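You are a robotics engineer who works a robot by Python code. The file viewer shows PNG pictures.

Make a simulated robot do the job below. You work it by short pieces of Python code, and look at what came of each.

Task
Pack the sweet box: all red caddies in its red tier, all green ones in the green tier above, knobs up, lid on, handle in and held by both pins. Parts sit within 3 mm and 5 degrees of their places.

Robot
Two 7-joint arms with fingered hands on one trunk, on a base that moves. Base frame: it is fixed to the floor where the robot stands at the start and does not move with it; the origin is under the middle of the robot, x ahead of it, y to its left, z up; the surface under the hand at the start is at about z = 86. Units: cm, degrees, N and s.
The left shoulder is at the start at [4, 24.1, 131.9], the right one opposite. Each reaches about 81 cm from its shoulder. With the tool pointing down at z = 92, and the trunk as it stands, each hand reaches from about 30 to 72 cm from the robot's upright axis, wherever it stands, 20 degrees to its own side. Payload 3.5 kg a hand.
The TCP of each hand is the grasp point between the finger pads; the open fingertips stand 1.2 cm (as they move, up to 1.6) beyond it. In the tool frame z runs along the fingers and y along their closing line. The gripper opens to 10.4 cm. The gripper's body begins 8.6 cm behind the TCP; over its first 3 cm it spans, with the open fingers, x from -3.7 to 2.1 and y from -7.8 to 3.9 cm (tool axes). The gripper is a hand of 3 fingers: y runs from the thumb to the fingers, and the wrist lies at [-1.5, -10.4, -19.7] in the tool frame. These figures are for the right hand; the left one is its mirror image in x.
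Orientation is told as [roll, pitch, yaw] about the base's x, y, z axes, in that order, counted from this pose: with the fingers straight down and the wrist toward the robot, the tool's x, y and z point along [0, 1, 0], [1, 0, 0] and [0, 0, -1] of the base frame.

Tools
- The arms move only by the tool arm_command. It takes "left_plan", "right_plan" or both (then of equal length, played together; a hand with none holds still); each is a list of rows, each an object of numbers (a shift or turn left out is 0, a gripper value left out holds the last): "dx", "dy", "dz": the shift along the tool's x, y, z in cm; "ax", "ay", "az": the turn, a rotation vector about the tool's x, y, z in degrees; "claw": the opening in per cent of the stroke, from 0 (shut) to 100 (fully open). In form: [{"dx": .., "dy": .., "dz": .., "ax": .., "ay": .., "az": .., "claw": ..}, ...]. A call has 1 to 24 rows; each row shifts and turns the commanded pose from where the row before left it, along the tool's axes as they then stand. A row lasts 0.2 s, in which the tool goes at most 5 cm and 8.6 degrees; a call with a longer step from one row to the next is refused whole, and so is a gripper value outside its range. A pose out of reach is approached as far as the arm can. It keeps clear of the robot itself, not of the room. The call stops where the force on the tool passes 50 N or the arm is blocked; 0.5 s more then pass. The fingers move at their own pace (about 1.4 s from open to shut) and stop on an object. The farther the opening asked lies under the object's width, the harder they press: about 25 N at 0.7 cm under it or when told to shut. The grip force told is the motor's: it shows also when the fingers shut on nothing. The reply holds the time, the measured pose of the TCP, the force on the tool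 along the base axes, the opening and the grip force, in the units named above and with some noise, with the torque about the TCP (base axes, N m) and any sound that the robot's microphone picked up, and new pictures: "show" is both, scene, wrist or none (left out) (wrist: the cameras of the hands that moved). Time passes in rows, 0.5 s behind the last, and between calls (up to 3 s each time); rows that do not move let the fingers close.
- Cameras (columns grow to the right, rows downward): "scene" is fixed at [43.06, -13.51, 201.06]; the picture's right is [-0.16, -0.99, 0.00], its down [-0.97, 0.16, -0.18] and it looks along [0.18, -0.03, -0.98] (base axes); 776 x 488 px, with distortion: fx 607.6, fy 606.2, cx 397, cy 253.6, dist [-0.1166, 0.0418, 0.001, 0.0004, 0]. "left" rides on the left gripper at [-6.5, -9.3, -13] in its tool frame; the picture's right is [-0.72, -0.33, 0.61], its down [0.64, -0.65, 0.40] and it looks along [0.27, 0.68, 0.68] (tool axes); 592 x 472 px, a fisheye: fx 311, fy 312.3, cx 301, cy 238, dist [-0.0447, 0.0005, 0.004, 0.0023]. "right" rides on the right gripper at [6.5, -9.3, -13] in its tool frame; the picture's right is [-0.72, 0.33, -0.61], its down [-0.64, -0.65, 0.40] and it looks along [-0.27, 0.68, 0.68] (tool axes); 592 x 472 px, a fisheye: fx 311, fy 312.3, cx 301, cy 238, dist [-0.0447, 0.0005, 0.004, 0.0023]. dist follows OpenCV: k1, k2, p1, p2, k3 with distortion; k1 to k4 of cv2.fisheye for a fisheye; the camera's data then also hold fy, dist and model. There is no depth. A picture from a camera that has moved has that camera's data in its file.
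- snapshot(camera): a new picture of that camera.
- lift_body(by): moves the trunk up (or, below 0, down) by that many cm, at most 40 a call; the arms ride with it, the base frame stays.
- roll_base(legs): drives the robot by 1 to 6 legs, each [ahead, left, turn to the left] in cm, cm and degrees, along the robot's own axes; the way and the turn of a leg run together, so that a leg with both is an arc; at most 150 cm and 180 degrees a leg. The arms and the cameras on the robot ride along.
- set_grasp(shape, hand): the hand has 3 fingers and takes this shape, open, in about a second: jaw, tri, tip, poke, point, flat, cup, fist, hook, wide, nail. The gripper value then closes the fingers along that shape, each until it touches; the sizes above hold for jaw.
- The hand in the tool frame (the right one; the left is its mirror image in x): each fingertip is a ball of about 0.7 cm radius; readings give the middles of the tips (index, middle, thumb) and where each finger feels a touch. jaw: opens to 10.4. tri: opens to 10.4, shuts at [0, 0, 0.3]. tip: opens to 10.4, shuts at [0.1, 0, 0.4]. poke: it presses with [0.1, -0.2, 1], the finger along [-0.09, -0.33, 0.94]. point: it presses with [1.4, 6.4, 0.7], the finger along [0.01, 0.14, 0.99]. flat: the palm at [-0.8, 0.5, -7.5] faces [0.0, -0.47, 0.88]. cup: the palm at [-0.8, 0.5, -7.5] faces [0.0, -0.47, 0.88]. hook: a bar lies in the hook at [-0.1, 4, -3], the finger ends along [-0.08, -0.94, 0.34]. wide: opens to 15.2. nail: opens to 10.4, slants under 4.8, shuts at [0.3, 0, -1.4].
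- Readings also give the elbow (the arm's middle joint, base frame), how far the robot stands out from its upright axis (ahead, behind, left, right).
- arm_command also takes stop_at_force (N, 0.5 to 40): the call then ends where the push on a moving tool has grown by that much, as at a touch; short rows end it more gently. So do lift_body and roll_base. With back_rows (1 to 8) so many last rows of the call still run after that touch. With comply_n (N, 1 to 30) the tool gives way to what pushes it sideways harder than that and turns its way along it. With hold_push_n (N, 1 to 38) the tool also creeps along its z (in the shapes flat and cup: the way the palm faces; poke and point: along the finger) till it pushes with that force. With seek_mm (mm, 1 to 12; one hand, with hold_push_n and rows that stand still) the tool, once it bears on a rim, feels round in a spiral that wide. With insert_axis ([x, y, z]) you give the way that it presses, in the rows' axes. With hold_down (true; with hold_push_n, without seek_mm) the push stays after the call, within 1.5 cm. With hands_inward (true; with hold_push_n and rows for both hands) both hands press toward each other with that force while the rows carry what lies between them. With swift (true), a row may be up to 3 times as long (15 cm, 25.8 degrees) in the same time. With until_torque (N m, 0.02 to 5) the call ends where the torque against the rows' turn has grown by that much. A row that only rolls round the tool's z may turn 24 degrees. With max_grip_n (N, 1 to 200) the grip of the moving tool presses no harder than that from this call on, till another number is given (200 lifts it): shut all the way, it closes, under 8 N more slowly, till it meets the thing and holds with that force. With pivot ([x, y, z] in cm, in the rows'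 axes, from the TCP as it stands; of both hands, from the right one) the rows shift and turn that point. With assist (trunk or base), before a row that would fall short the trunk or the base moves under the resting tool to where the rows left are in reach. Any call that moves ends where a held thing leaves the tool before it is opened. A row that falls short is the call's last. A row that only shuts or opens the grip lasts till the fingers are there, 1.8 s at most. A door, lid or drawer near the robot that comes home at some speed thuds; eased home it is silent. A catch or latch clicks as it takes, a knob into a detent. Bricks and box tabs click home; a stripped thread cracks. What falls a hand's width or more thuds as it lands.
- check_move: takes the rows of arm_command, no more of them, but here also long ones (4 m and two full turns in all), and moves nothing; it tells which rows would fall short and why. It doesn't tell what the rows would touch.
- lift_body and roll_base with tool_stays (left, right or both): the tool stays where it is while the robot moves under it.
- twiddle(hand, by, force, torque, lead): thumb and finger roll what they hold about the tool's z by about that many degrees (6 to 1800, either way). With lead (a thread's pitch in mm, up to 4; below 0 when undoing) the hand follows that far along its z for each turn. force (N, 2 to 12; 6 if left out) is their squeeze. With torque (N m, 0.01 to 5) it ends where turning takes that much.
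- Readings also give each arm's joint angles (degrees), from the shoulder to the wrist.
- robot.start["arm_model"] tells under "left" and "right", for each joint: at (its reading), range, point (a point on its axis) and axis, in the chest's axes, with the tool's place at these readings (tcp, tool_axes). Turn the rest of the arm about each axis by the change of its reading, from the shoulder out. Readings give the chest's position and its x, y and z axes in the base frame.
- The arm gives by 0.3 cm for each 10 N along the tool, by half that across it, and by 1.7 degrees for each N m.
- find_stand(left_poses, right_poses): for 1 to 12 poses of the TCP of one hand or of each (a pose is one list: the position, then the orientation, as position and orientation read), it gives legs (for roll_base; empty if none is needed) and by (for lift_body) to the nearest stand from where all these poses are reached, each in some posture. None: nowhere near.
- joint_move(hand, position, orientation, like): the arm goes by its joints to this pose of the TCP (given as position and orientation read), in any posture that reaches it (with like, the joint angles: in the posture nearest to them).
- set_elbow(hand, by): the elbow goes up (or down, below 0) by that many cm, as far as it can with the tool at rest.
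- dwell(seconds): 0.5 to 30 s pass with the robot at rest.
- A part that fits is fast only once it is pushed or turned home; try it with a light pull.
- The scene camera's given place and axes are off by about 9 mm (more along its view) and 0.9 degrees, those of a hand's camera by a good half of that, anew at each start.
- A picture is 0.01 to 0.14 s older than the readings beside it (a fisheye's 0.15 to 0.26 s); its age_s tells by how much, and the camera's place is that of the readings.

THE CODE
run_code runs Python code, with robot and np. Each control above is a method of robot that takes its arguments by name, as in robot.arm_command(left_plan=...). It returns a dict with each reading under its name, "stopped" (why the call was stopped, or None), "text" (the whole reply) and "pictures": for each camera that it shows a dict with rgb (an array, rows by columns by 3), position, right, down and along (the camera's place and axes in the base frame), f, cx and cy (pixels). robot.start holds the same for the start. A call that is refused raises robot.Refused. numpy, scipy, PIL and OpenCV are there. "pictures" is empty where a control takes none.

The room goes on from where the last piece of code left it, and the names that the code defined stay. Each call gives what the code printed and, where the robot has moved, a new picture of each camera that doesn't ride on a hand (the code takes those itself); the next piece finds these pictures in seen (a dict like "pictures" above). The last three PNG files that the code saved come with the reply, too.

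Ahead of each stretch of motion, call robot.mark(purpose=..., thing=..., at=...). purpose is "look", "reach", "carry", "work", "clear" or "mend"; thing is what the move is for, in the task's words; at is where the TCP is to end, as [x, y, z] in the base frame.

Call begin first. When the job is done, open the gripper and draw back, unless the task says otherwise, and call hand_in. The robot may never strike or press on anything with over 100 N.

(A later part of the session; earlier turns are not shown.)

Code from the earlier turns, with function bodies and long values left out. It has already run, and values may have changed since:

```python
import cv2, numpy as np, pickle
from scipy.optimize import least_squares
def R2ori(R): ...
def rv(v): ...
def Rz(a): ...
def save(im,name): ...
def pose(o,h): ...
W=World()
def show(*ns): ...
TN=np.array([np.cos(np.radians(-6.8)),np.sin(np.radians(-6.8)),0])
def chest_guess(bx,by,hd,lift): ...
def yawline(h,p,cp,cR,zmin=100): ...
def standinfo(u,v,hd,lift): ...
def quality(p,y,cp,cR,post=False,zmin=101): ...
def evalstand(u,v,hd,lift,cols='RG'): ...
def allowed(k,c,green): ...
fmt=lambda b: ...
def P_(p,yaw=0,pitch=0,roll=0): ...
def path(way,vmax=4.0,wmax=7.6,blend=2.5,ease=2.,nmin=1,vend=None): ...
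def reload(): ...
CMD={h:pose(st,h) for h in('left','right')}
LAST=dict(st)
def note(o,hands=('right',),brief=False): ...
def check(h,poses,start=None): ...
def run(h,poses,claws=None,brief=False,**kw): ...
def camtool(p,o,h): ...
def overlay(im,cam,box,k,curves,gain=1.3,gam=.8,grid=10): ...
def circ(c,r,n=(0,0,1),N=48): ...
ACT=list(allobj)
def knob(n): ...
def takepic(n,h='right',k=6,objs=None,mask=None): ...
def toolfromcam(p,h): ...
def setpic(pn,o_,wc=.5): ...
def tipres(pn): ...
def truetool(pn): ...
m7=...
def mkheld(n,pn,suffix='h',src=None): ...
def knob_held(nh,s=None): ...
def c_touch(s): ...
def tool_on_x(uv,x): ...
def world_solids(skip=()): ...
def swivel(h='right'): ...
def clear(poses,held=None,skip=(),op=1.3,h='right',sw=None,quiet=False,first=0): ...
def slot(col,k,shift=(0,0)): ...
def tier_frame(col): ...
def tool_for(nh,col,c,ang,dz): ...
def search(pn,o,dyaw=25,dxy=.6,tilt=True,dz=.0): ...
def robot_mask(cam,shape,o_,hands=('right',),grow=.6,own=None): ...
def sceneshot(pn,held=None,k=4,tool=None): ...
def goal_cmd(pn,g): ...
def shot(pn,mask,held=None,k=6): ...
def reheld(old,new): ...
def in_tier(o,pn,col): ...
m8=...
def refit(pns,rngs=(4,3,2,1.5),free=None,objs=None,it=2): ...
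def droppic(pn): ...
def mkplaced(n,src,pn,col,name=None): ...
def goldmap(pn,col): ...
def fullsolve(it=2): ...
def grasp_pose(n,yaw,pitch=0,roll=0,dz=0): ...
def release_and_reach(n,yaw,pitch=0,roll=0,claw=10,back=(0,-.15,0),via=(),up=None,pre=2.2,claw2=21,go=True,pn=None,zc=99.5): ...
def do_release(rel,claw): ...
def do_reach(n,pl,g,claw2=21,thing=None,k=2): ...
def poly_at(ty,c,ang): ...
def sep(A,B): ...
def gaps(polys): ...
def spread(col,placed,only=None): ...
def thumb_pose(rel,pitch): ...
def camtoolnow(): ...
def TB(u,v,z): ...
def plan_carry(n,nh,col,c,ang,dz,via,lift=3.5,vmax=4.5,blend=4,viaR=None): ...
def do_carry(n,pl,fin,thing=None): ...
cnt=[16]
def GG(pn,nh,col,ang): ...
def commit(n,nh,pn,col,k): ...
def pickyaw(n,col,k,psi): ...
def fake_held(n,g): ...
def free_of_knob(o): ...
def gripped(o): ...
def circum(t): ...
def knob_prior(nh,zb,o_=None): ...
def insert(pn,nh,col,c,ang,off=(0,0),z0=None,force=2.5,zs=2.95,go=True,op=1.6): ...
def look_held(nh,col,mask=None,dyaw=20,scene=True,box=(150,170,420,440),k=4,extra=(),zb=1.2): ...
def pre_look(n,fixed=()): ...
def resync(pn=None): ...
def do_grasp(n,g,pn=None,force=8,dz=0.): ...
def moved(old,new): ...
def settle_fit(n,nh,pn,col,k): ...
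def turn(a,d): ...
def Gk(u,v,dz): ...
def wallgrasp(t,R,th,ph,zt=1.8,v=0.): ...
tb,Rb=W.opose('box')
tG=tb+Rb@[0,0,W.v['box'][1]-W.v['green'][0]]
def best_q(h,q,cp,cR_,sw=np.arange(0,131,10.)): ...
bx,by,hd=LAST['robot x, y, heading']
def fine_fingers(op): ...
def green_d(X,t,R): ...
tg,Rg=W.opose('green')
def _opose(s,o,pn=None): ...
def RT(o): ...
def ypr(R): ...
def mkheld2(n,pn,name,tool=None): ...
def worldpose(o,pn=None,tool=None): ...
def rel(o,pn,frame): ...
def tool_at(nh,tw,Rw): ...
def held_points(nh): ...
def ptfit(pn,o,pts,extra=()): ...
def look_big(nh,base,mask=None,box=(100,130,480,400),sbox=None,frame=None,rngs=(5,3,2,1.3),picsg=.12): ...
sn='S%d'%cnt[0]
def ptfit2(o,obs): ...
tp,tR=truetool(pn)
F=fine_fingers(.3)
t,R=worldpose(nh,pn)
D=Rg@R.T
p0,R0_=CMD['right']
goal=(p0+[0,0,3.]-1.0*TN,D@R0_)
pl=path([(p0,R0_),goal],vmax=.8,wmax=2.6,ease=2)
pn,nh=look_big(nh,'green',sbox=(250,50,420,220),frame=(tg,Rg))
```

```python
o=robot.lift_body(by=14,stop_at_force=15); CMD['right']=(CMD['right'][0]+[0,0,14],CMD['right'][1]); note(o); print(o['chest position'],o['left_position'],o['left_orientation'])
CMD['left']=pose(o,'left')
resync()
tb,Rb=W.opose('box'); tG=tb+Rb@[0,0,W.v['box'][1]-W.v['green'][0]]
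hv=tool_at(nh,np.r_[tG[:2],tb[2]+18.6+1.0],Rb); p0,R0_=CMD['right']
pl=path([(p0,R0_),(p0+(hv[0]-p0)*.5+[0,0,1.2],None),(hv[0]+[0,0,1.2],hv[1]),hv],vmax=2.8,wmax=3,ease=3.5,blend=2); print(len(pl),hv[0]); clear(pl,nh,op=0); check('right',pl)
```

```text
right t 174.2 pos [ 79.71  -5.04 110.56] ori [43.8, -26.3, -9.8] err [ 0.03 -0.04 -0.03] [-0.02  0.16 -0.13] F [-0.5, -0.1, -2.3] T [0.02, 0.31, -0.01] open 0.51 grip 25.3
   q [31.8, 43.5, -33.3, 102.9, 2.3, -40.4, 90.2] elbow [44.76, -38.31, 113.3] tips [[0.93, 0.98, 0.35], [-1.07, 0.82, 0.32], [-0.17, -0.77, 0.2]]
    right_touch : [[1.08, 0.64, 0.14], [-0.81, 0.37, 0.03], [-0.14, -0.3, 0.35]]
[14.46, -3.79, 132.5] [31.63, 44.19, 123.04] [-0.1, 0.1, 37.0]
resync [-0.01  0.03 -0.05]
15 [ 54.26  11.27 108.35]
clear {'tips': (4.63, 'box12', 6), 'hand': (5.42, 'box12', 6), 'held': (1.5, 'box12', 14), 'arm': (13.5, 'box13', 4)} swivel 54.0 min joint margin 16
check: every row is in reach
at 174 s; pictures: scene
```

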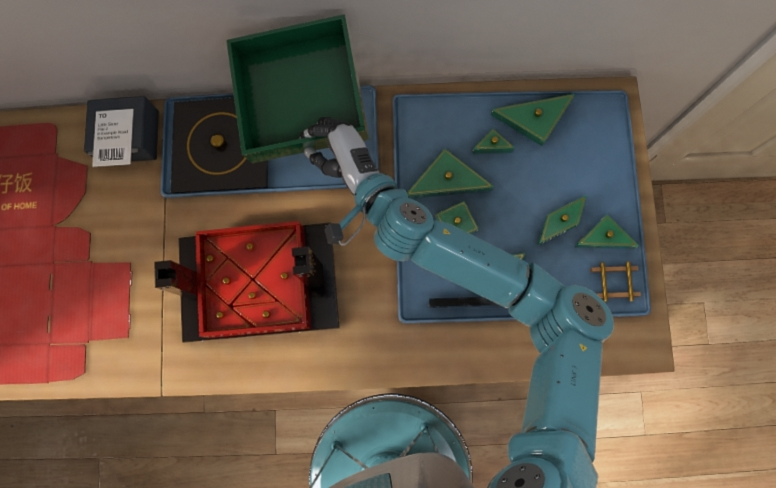

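```python
cnt[0]+=1; pn='R%d'%cnt[0]; sn='S%d'%cnt[0]; nh=reheld(nh,'greenh%d'%cnt[0]); shot(pn,m7|m8,nh); sceneshot(sn,nh,tool=truetool(pn))
save(W.draw(pn,(60,130,480,400),3,1.3,.75),'a.png'); save(W.draw(sn,(210,0,400,200),5,1.3,.75),'b.png')
```

```text
at 174 s; pictures: a.png, b.png
```

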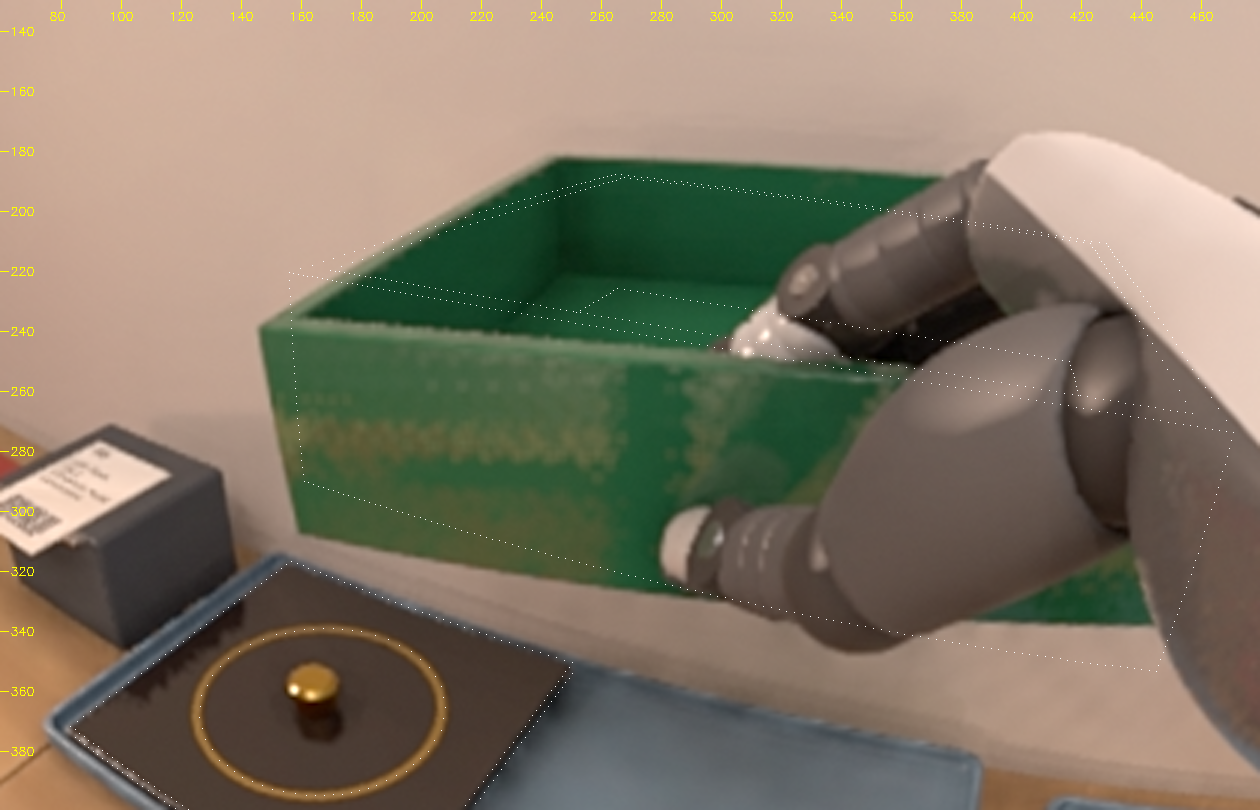

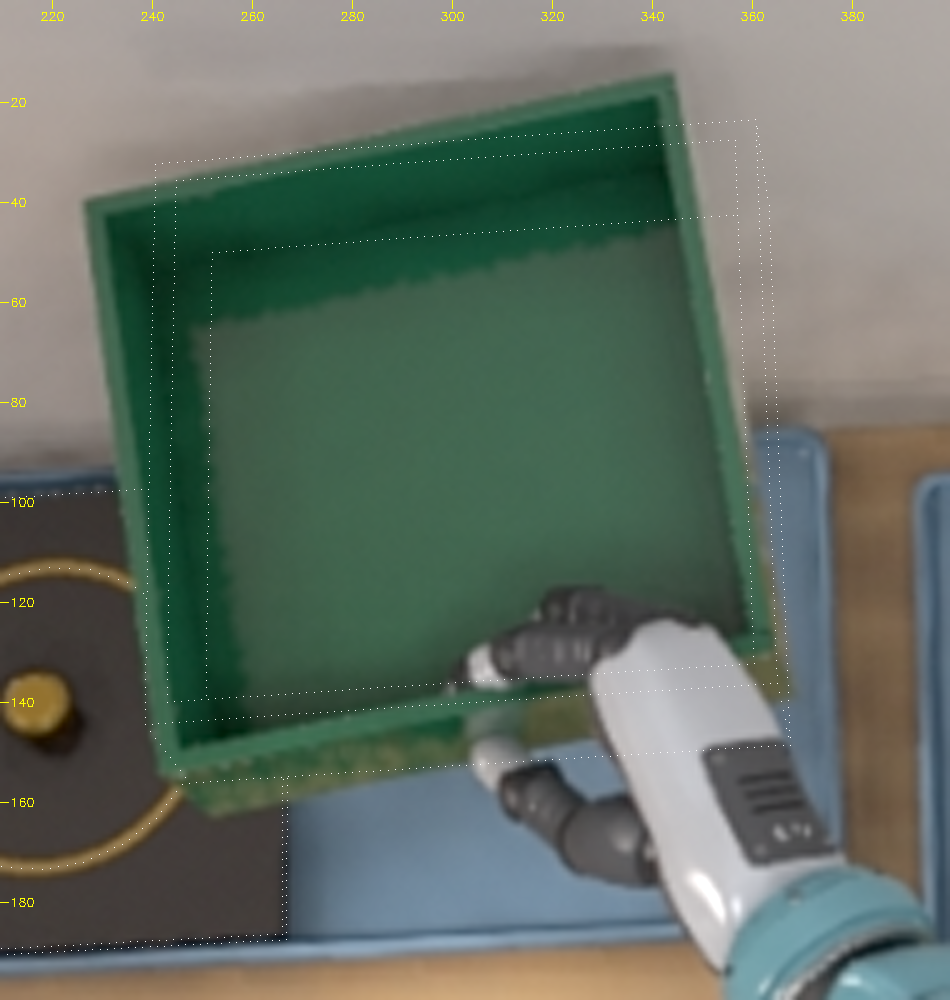

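```python
W.sg['pic:'+pn][:]=.12; refit([pn],(3,2,1.3),free=['pic:'+pn],objs=ACT); W.pic[sn]['tool']=truetool(pn)
print(ptfit2(nh,{pn:[((-9.76,9.76,5.64),(146,238)),((-9.76,9.76,.48),(159.5,307)),((9.07,9.07,5.64),(245,182))],
  sn:[((9.76,9.76,5.64),(226.5,40)),((9.76,-9.76,5.64),(344.5,14)),((-9.76,9.76,5.64),(241.5,155)),((-9.76,9.76,.48),(252,163)),((-9.76,-9.76,5.64),(364.5,130))]}))
refit([pn,sn],(2,1.5,1.2),free=['pose:'+nh],objs=[nh]); show('pose:'+nh); print(rel(nh,pn,(tg,Rg)))
def gripstate(nh,pn):
    t,R=worldpose(nh,pn); tp,tR=truetool(pn); print('tips in tier',((tp+np.array(W.pic[pn]['read']['right_fingertips'])@tR.T-t)@R).round(2).tolist(),'n',tR.T@R[:,0],'rim',tR.T@R[:,1],'TCP',(tp-t)@R)
gripstate('greenh','R41');gripstate('greenh42','R42');gripstate('greenh43','R43');gripstate('greenh44','R44');gripstate(nh,pn)
t,R=worldpose(nh,pn); print('far rim corners u',[(t+R@[9.76,b,5.64])@TN for b in(-9.76,9.76)])
save(W.draw(pn,(60,130,480,400),3,1.3,.75),'a.png')
```

```text
[-0.9  0.4 -1.   0.2  1.3  0.3 -0.6 -0.5  0.1 -0.6  0.5 -0.6  0.1 -0.2  1.1 -1.   0.2  0.4  0.2  0.4 -0.2 -0.2]
pose:greenh45 [ 8.94 -0.31 -3.97 -2.17 -4.18  9.12] +- [0.01 0.01 0.01 0.06 0.07 0.03]
(array([-0.95,  0.85, 21.84]), np.float64(6.95), array([-3.76, -4.33]))
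tips in tier [[-8.64, 0.33, 2.92], [-8.51, -0.99, 1.99], [-10.13, -0.1, 2.1]] n [-0.    0.95  0.31] rim [ 0.77 -0.19  0.61] TCP [-9.6  -0.36  2.42]
tips in tier [[-8.54, 0.27, 2.98], [-8.59, -0.92, 1.93], [-10.17, -0.06, 2.08]] n [-0.1   0.92  0.39] rim [ 0.77 -0.18  0.62] TCP [-9.6  -0.4   2.39]
tips in tier [[-8.63, 0.31, 3.02], [-8.58, -0.94, 2.05], [-10.2, -0.08, 1.99]] n [-0.27  0.9   0.35] rim [ 0.73 -0.05  0.68] TCP [-9.54 -0.45  2.32]
tips in tier [[-8.67, 0.39, 3.08], [-8.55, -1.01, 1.93], [-10.12, -0.13, 1.98]] n [-0.28  0.89  0.36] rim [ 0.72 -0.05  0.69] TCP [-9.49 -0.5   2.32]
tips in tier [[-8.55, 0.44, 3.3], [-8.43, -0.98, 1.89], [-10.05, -0.13, 1.99]] n [-0.14  0.91  0.39] rim [ 0.71 -0.18  0.68] TCP [-9.45 -0.28  2.52]
far rim corners u [np.float64(99.71907998893434), np.float64(97.43383866414956)]
at 174 s; pictures: a.png
```

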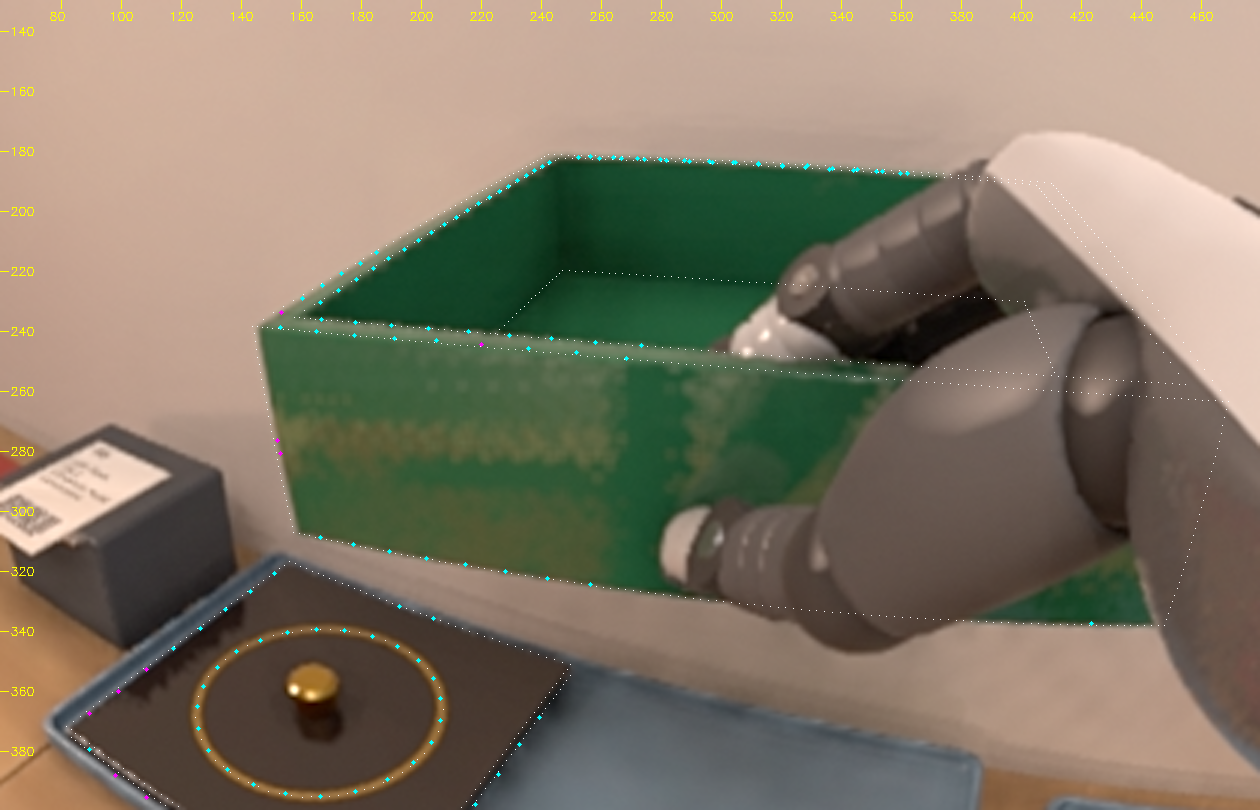

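```python
hv=tool_at(nh,np.r_[tG[:2],tb[2]+18.6+1.3],Rb); p0,R0_=CMD['right']
pl=path([(p0,R0_),(p0+(hv[0]-p0)*.45+[0,0,1.6],None),(hv[0]+[0,0,1.6]+(p0-hv[0])*.1,hv[1]),hv],vmax=2.8,wmax=2.5,ease=3.5,blend=2); print(len(pl),hv[0],R2ori(hv[1])); b=clear(pl,nh,op=0); c=check('right',pl)
if 'every row' in c['text'] and b['held'][0]>1.2:
    o=run('right',pl+[pl[-1]]*3)
    pn,nh=look_big(nh,'green',box=(40,130,480,472),sbox=(140,170,320,350),frame=(tG,Rb)); gripstate(nh,pn)
```

```text
15 [ 54.32  11.48 108.86] [ 47.69 -21.69 -15.66]
clear {'tips': (5.43, 'box12', 6), 'hand': (6.23, 'box12', 5), 'held': (1.79, 'box7', 14), 'arm': (13.72, 'box11', 4)} swivel 54.0 min joint margin 17
check: every row is in reach
right t 177.8 pos [ 54.37  11.54 108.5 ] ori [47.8, -21.7, -15.5] err [ 0.05  0.06 -0.36] [ 0.1  -0.03  0.2 ] F [-0.4, -0.1, -2.5] T [0.02, 0.32, -0.01] open 0.5 grip 25.0
   q [15.6, 9.1, -54.7, 124.1, -43.3, -77.8, 96.1] elbow [33.75, -24.51, 103.19] tips [[0.97, 1.18, 0.36], [-1.04, 0.52, 0.11], [0.07, -0.94, 0.37]]
    left_mean force : [0.08, -0.02, -0.19]
    right_mean force : [-0.11, 0.0, -2.8]
    right_touch : [[1.11, 0.72, 0.36], [-0.98, 0.05, -0.02], [-0.05, -0.48, 0.45]]
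    right joints allow a turn about the tool's z of : [20.0, -360.0]
pic:R46 [-0.01  0.16  0.08 -0.01  0.1  -0.12] +- [0.04 0.04 0.02 0.06 0.05 0.05]
pose:greenh46 [  8.46  -1.31  -4.56 -12.62  -6.23  14.4 ] +- [0.01 0.01 0.02 0.08 0.08 0.04]
rel (array([-0.38, -0.85, 13.08]), np.float64(-10.26), array([-2.28,  5.13]))
tips in tier [[-8.47, -0.28, 3.43], [-8.49, -1.73, 1.87], [-10.07, -0.77, 1.86]] n [-0.32  0.9   0.31] rim [ 0.64 -0.04  0.77] TCP [-9.32 -1.13  2.43]
at 178 s; pictures: scene, a.png, b.png
```

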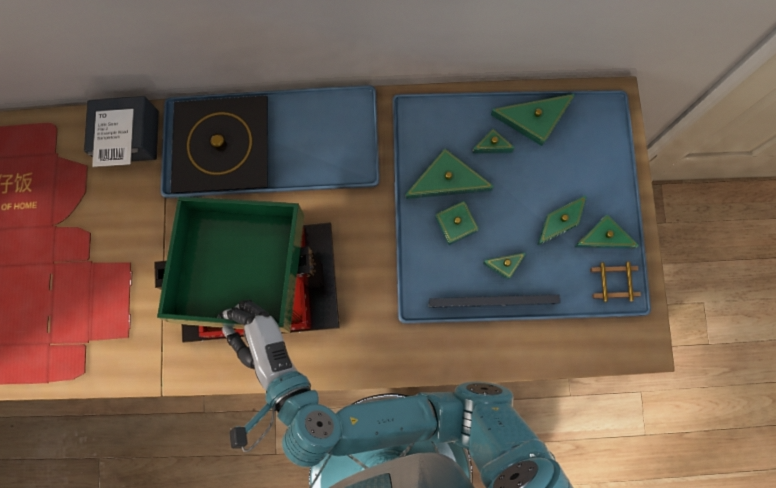

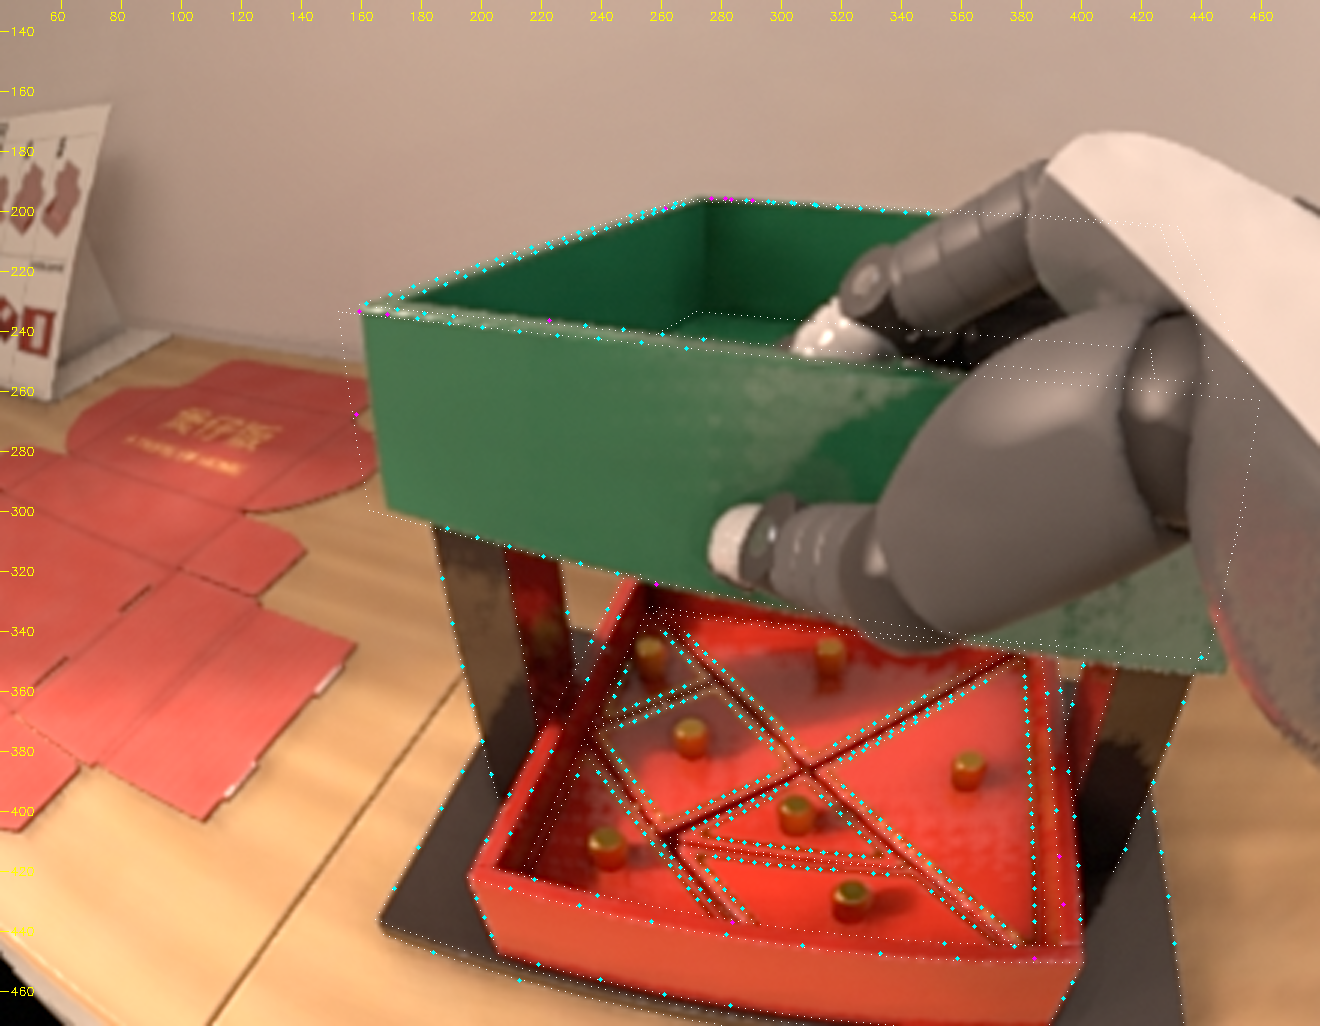

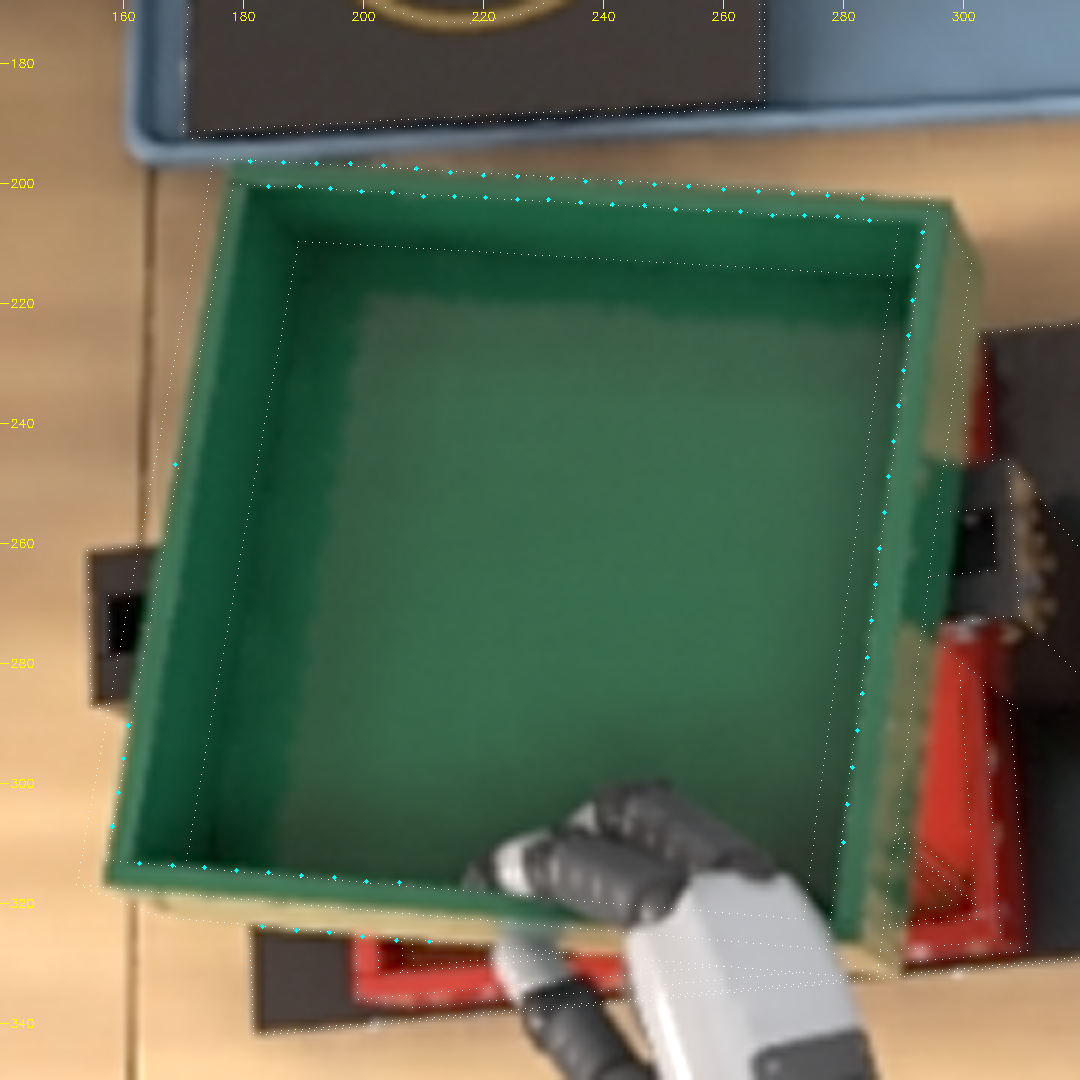

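```python
sn='S%d'%cnt[0]
print(ptfit2(nh,{pn:[((-9.76,9.76,5.64),(159.5,232)),((-9.76,9.76,.48),(168.5,299)),((9.07,9.07,5.64),(275,196.5)),((-9.76,-9.76,.48),(447.5,354))],
  sn:[((9.76,9.76,5.64),(178,196.5)),((9.76,-9.76,5.64),(297.5,203)),((-9.76,9.76,5.64),(156.5,317)),((-9.76,-9.76,5.64),(282.5,327))]}))
refit([pn,sn],(2,1.5,1.2),free=['pose:'+nh],objs=[nh]); show('pose:'+nh); print(rel(nh,pn,(tG,Rb))); gripstate(nh,pn)
o=robot.dwell(seconds=1.); note(o)
pn,nh=look_big(nh,'green',box=(40,130,480,472),sbox=(140,170,320,350),frame=(tG,Rb)); gripstate(nh,pn)
```

```text
[-0.3  0.3 -0.9  0.2 -0.2 -0.   0.5  0.2  0.1 -1.1  0.9 -0.7 -0.3 -0.4  0.2 -0.2  0.  -0.2 -0.1  0.   0.1 -0. ]
pose:greenh46 [  8.37  -1.78  -4.57 -12.24  -4.61  14.22] +- [0.01 0.01 0.01 0.06 0.07 0.04]
(array([-0.44, -1.31, 13.02]), np.float64(-9.76), array([-0.67,  5.02]))
tips in tier [[-8.5, 0.37, 3.48], [-8.53, -1.13, 1.96], [-10.11, -0.15, 1.92]] n [-0.32  0.89  0.32] rim [ 0.66 -0.03  0.75] TCP [-9.36 -0.51  2.5 ]
right t 178.8 pos [ 54.38  11.53 108.53] ori [47.8, -21.7, -15.5] err [ 0.06  0.05 -0.33] [ 0.1  -0.03  0.2 ] F [0.2, 0.0, -3.2] T [0.03, 0.26, 0.04] open 0.54 grip 25.1
   q [15.6, 9.1, -54.7, 124.1, -43.2, -77.8, 96.1] elbow [33.75, -24.51, 103.19] tips [[0.86, 1.14, 0.43], [-1.25, 0.51, 0.1], [0.02, -0.87, 0.28]]
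    left_mean force : [-0.1, 0.01, -0.03]
    right_mean force : [0.35, -0.26, -3.42]
    right_touch : [[0.99, 0.72, 0.32], [-1.07, 0.11, -0.08], [-0.22, -0.5, 0.38]]
pic:R47 [ 0.    0.14  0.08 -0.03  0.06 -0.09] +- [0.04 0.04 0.02 0.06 0.05 0.05]
pose:greenh47 [  8.35  -1.95  -4.71 -12.32  -5.44  14.74] +- [0.01 0.01 0.01 0.06 0.07 0.04]
rel (array([-0.42, -1.47, 12.9 ]), np.float64(-9.83), array([-1.49,  5.49]))
tips in tier [[-8.54, 0.43, 3.46], [-8.53, -1.17, 1.91], [-10.11, -0.16, 2.05]] n [-0.32  0.89  0.32] rim [ 0.65 -0.04  0.76] TCP [-9.42 -0.42  2.59]
at 179 s; pictures: scene, a.png, b.png
```

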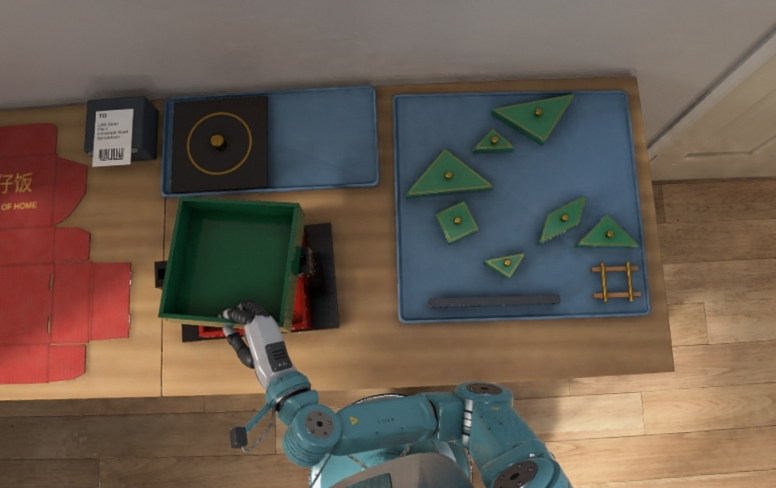

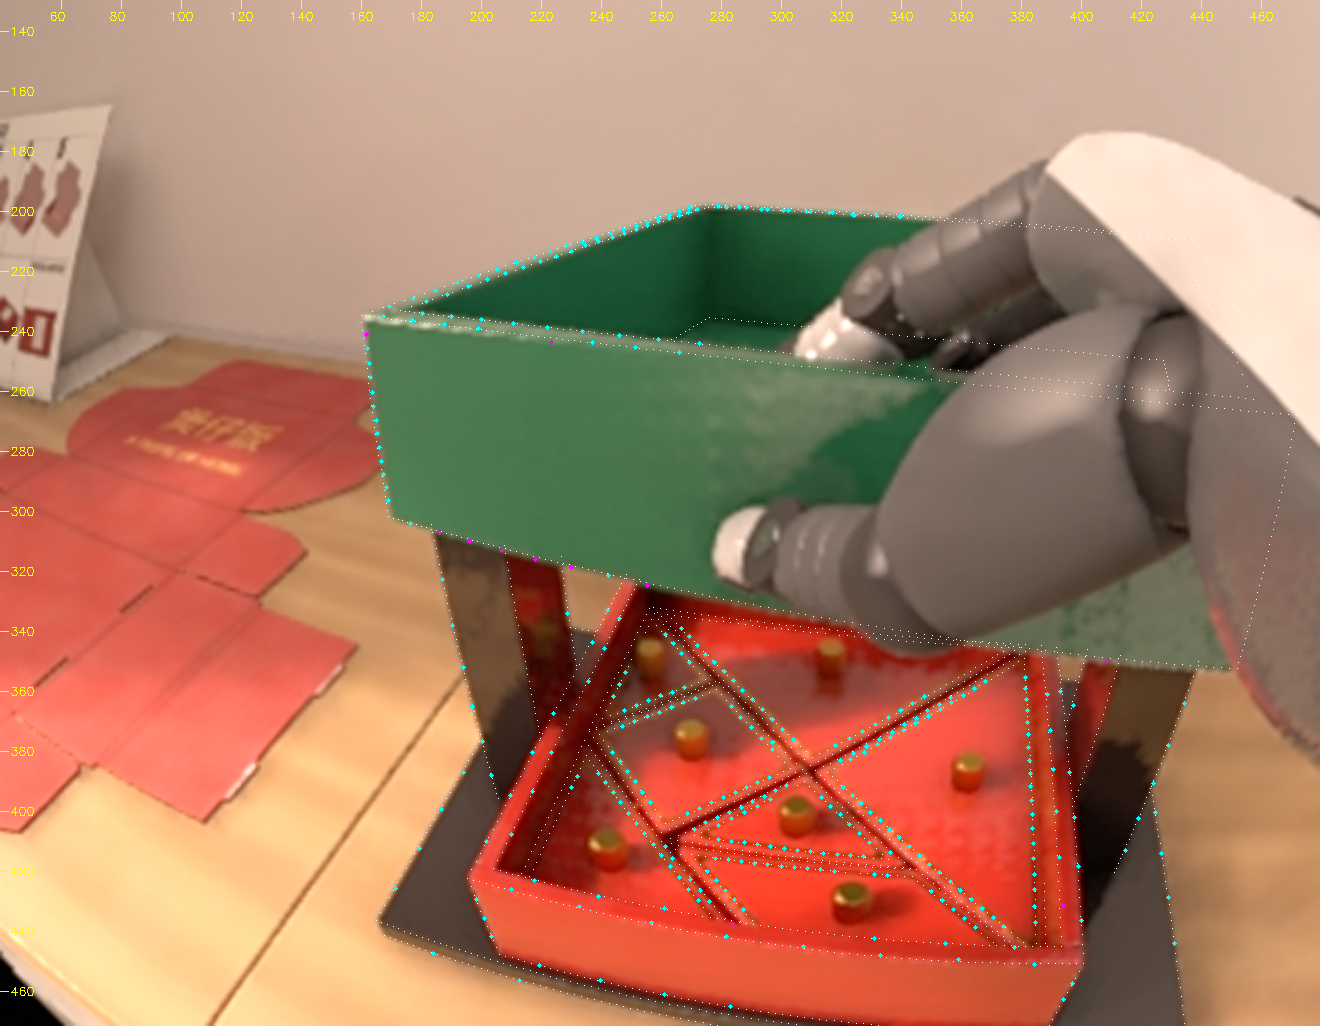

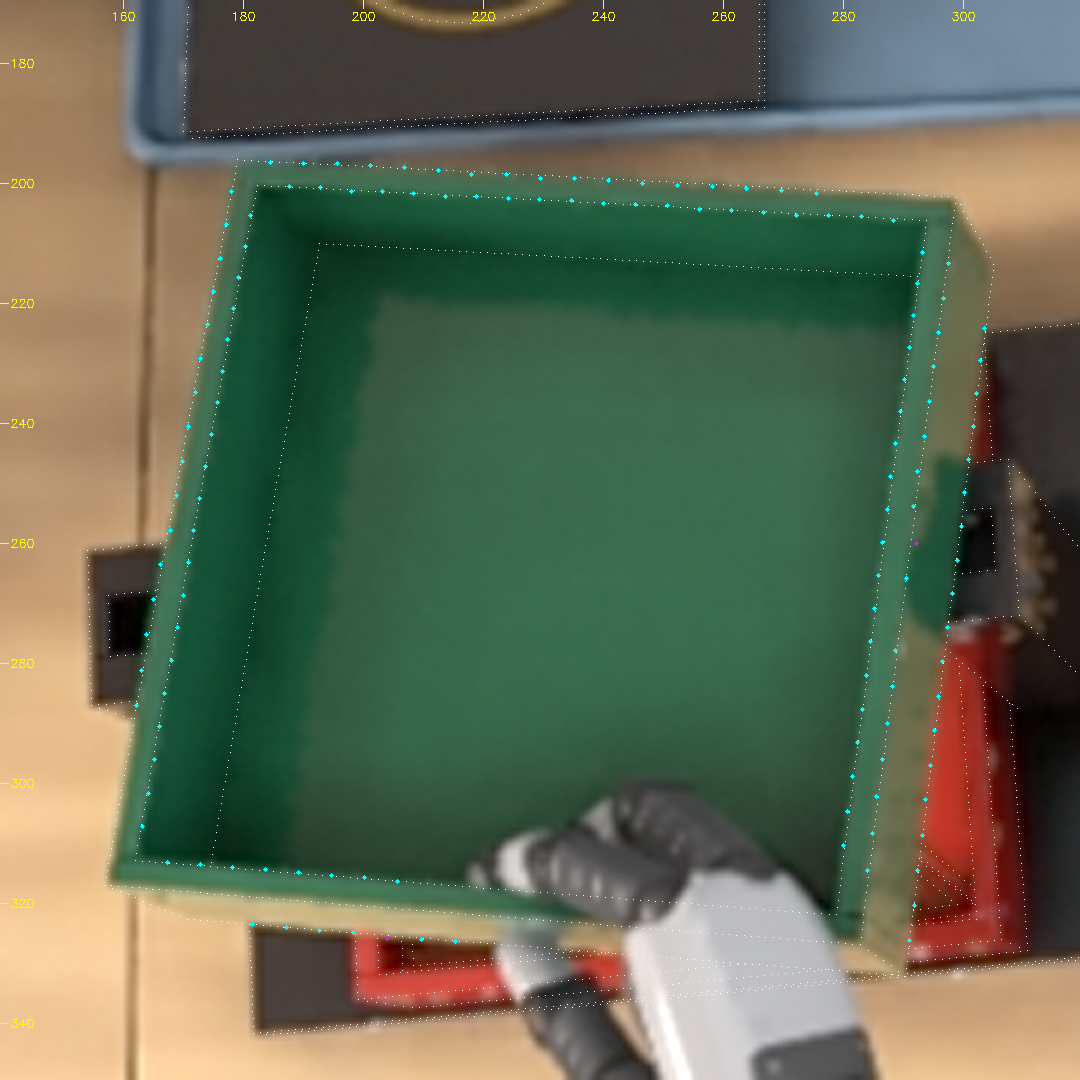

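```python
def GT(pn,nh): return lambda u,v,dz,da=0,tl=(0,0):goal_cmd(pn,tool_at(nh,tG+Rb@[u,v,dz],Rb@rv([tl[0],tl[1],0])@Rz(da)))
G=GT(pn,nh); ztop=18.6-(W.v['box'][1]-W.v['green'][0]); print(ztop)
g1=G(0,0,ztop+.3); p0,R0_=CMD['right']
pl=path([(p0,R0_),((p0+g1[0])/2+[0,0,.5],None),g1],vmax=.6,wmax=2.,ease=2.5,blend=.5); print(len(pl),g1[0]-p0,R2ori(g1[1])); c=check('right',pl)
if 'every row' in c['text']:
    o=run('right',pl+[pl[-1]]*2)
    pn,nh=look_big(nh,'green',box=(40,130,480,472),sbox=(140,170,320,350),frame=(tG,Rb)); gripstate(nh,pn)
```

```text
12.727673334252433
9 [ 0.05 -0.23 -0.72] [ 50.51 -26.76  -6.99]
check: every row is in reach
right t 181.1 pos [ 54.48  11.16 108.03] ori [50.7, -27.0, -7.2] err [ 0.11 -0.09 -0.1 ] [ 0.14 -0.25 -0.12] F [-0.4, 0.2, -3.8] T [0.01, 0.29, 0.02] open 0.68 grip 24.8
   q [15.6, 19.2, -55.4, 124.8, -40.8, -64.1, 100.9] elbow [35.46, -29.54, 104.4] tips [[0.86, 1.14, 0.43], [-1.17, 0.45, -0.04], [-0.13, -0.85, 0.37]]
    left_mean force : [-0.34, 0.07, -0.02]
    right_mean force : [-0.05, 0.18, -3.16]
    right_touch : [[0.99, 0.74, 0.27], [-1.07, 0.13, -0.16], [-0.24, -0.51, 0.35]]
    right joints allow a turn about the tool's z of : [40.0, -350.0]
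pic:R48 [-0.06 -0.04  0.03  0.11  0.05 -0.12] +- [0.04 0.03 0.02 0.06 0.05 0.05]
pose:greenh48 [  8.17  -2.3   -4.91 -13.67  -6.21  15.93] +- [0.01 0.01 0.01 0.06 0.06 0.03]
rel (array([ 0.04, -0.42, 12.82]), np.float64(-1.66), array([-0.97,  0.74]))
tips in tier [[-8.58, 0.5, 3.59], [-8.63, -1.13, 2.12], [-10.01, -0.12, 2.01]] n [-0.35  0.88  0.31] rim [ 0.63 -0.02  0.78] TCP [-9.42 -0.35  2.7 ]
at 181 s; pictures: scene, a.png, b.png
```

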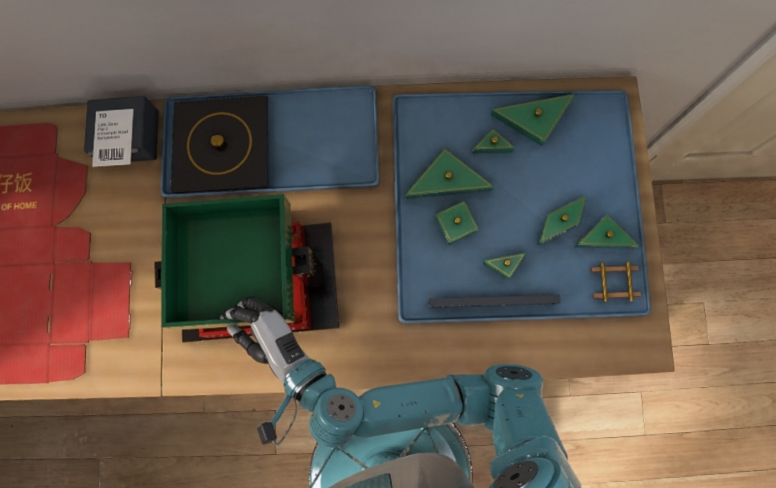

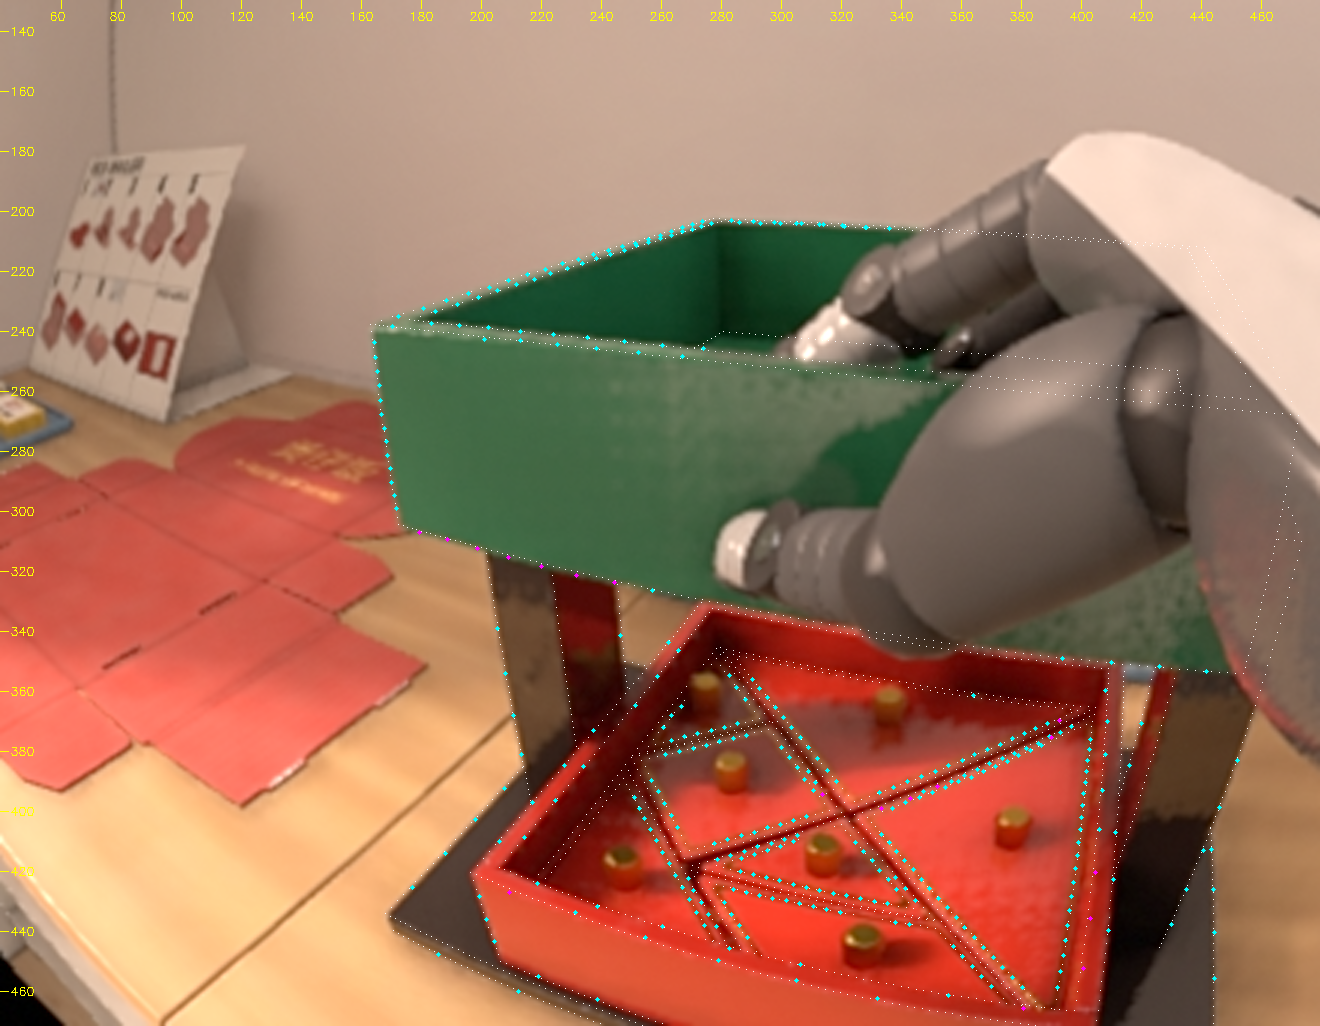

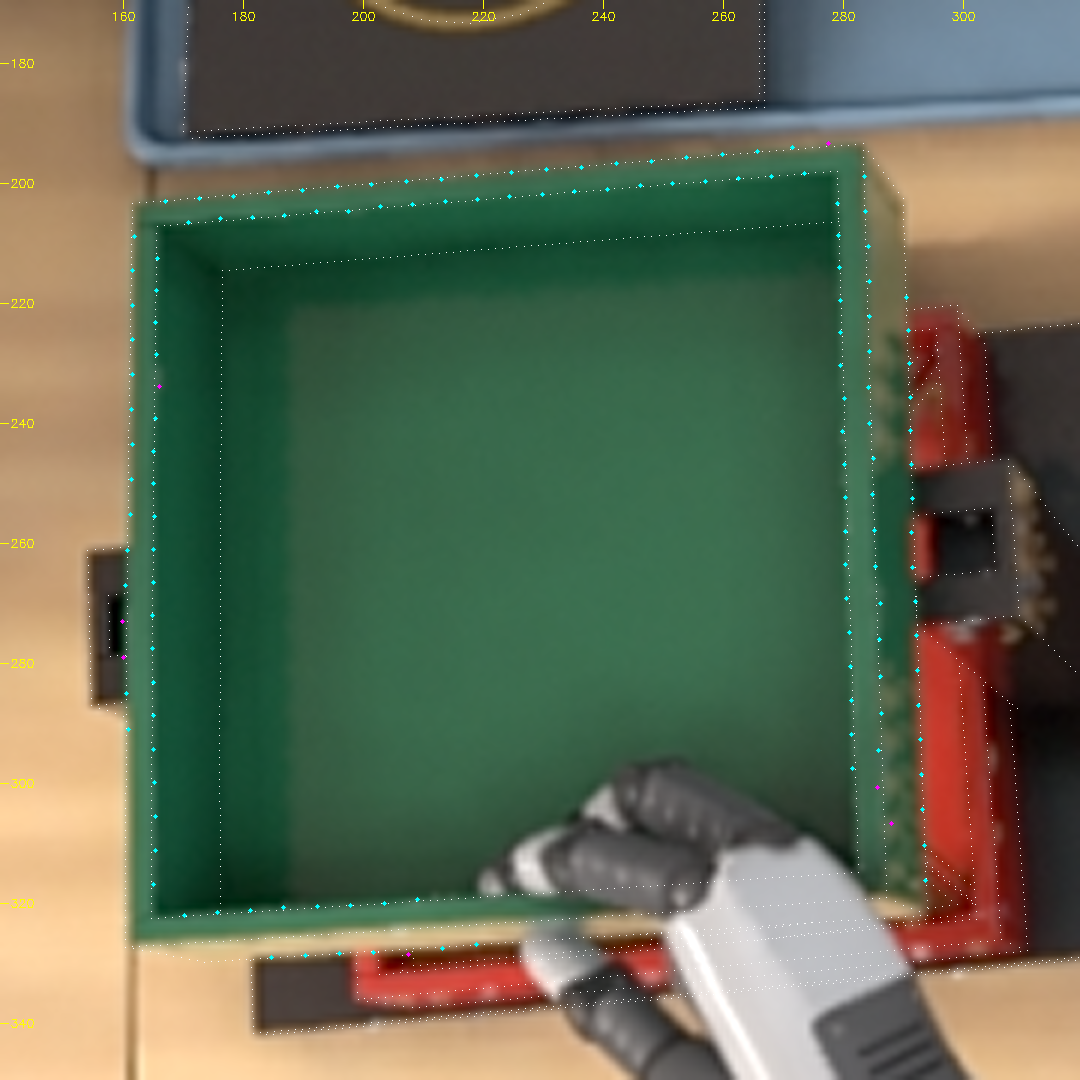

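```python
G=GT(pn,nh); z0=ztop+.1
g1=G(0,.06,z0,.4,(.3,-.3)); p0,R0_=CMD['right']
pl=path([(p0,R0_),g1],vmax=.3,wmax=1.,ease=0)+[(g1[0]-[0,0,d],g1[1]) for d in(.25,.55,.9,1.3,1.8,2.3,2.7)]
o=run('right',pl,stop_at_force=2.5); o=robot.dwell(seconds=.5); note(o,brief=True)
pn,nh=look_big(nh,'green',box=(40,130,480,472),sbox=(140,170,320,350),frame=(tG,Rb)); gripstate(nh,pn)
```

```text
right t 183.5 pos [ 54.34  11.24 105.11] ori [52.3, -27.9, -5.8] err [ 0.05 -0.1  -0.16] [ 0.24 -0.18 -0.04] F [0.5, -0.1, -3.6] T [-0.02, 0.29, -0.01] open 0.6 grip 24.6
   q [12.7, 21.0, -55.1, 120.3, -45.4, -55.8, 107.2] elbow [34.93, -30.65, 104.33] tips [[1.05, 1.15, 0.41], [-0.96, 0.48, 0.02], [0.09, -0.95, 0.22]]
    right_touch : [[1.14, 0.64, 0.39], [-0.84, 0.13, -0.16], [-0.14, -0.52, 0.44]]
    right joints allow a turn about the tool's z of : [50.0, -190.0]
right t 184.0 pos [ 54.33  11.18 105.05] ori [52.3, -27.9, -5.8] err [ 0.04 -0.16 -0.22] [ 0.24 -0.18 -0.04] F [0.2, 0.6, -3.4] T [0.02, 0.29, -0.01] open 0.61 grip 24.9
    left_mean force : [0.13, -0.01, 0.49]
    right_mean force : [0.33, 0.01, -2.99]
    right_touch : [[1.12, 0.68, 0.31], [-0.77, 0.1, -0.04], [-0.18, -0.65, 0.39]]
pic:R49 [-0.02  0.11  0.07  0.09 -0.08 -0.08] +- [0.04 0.03 0.02 0.06 0.05 0.05]
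pose:greenh49 [  8.12  -2.32  -4.79 -13.91  -6.92  15.71] +- [0.01 0.01 0.01 0.06 0.07 0.03]
rel (array([-0.03, -0.04, 10.25]), np.float64(0.16), array([-0.07, -0.44]))
tips in tier [[-8.55, 0.55, 3.7], [-8.56, -0.98, 2.19], [-10.14, -0.14, 2.17]] n [-0.35  0.89  0.3 ] rim [ 0.62 -0.02  0.78] TCP [-9.33 -0.39  2.66]
at 184 s; pictures: scene, a.png, b.png
```

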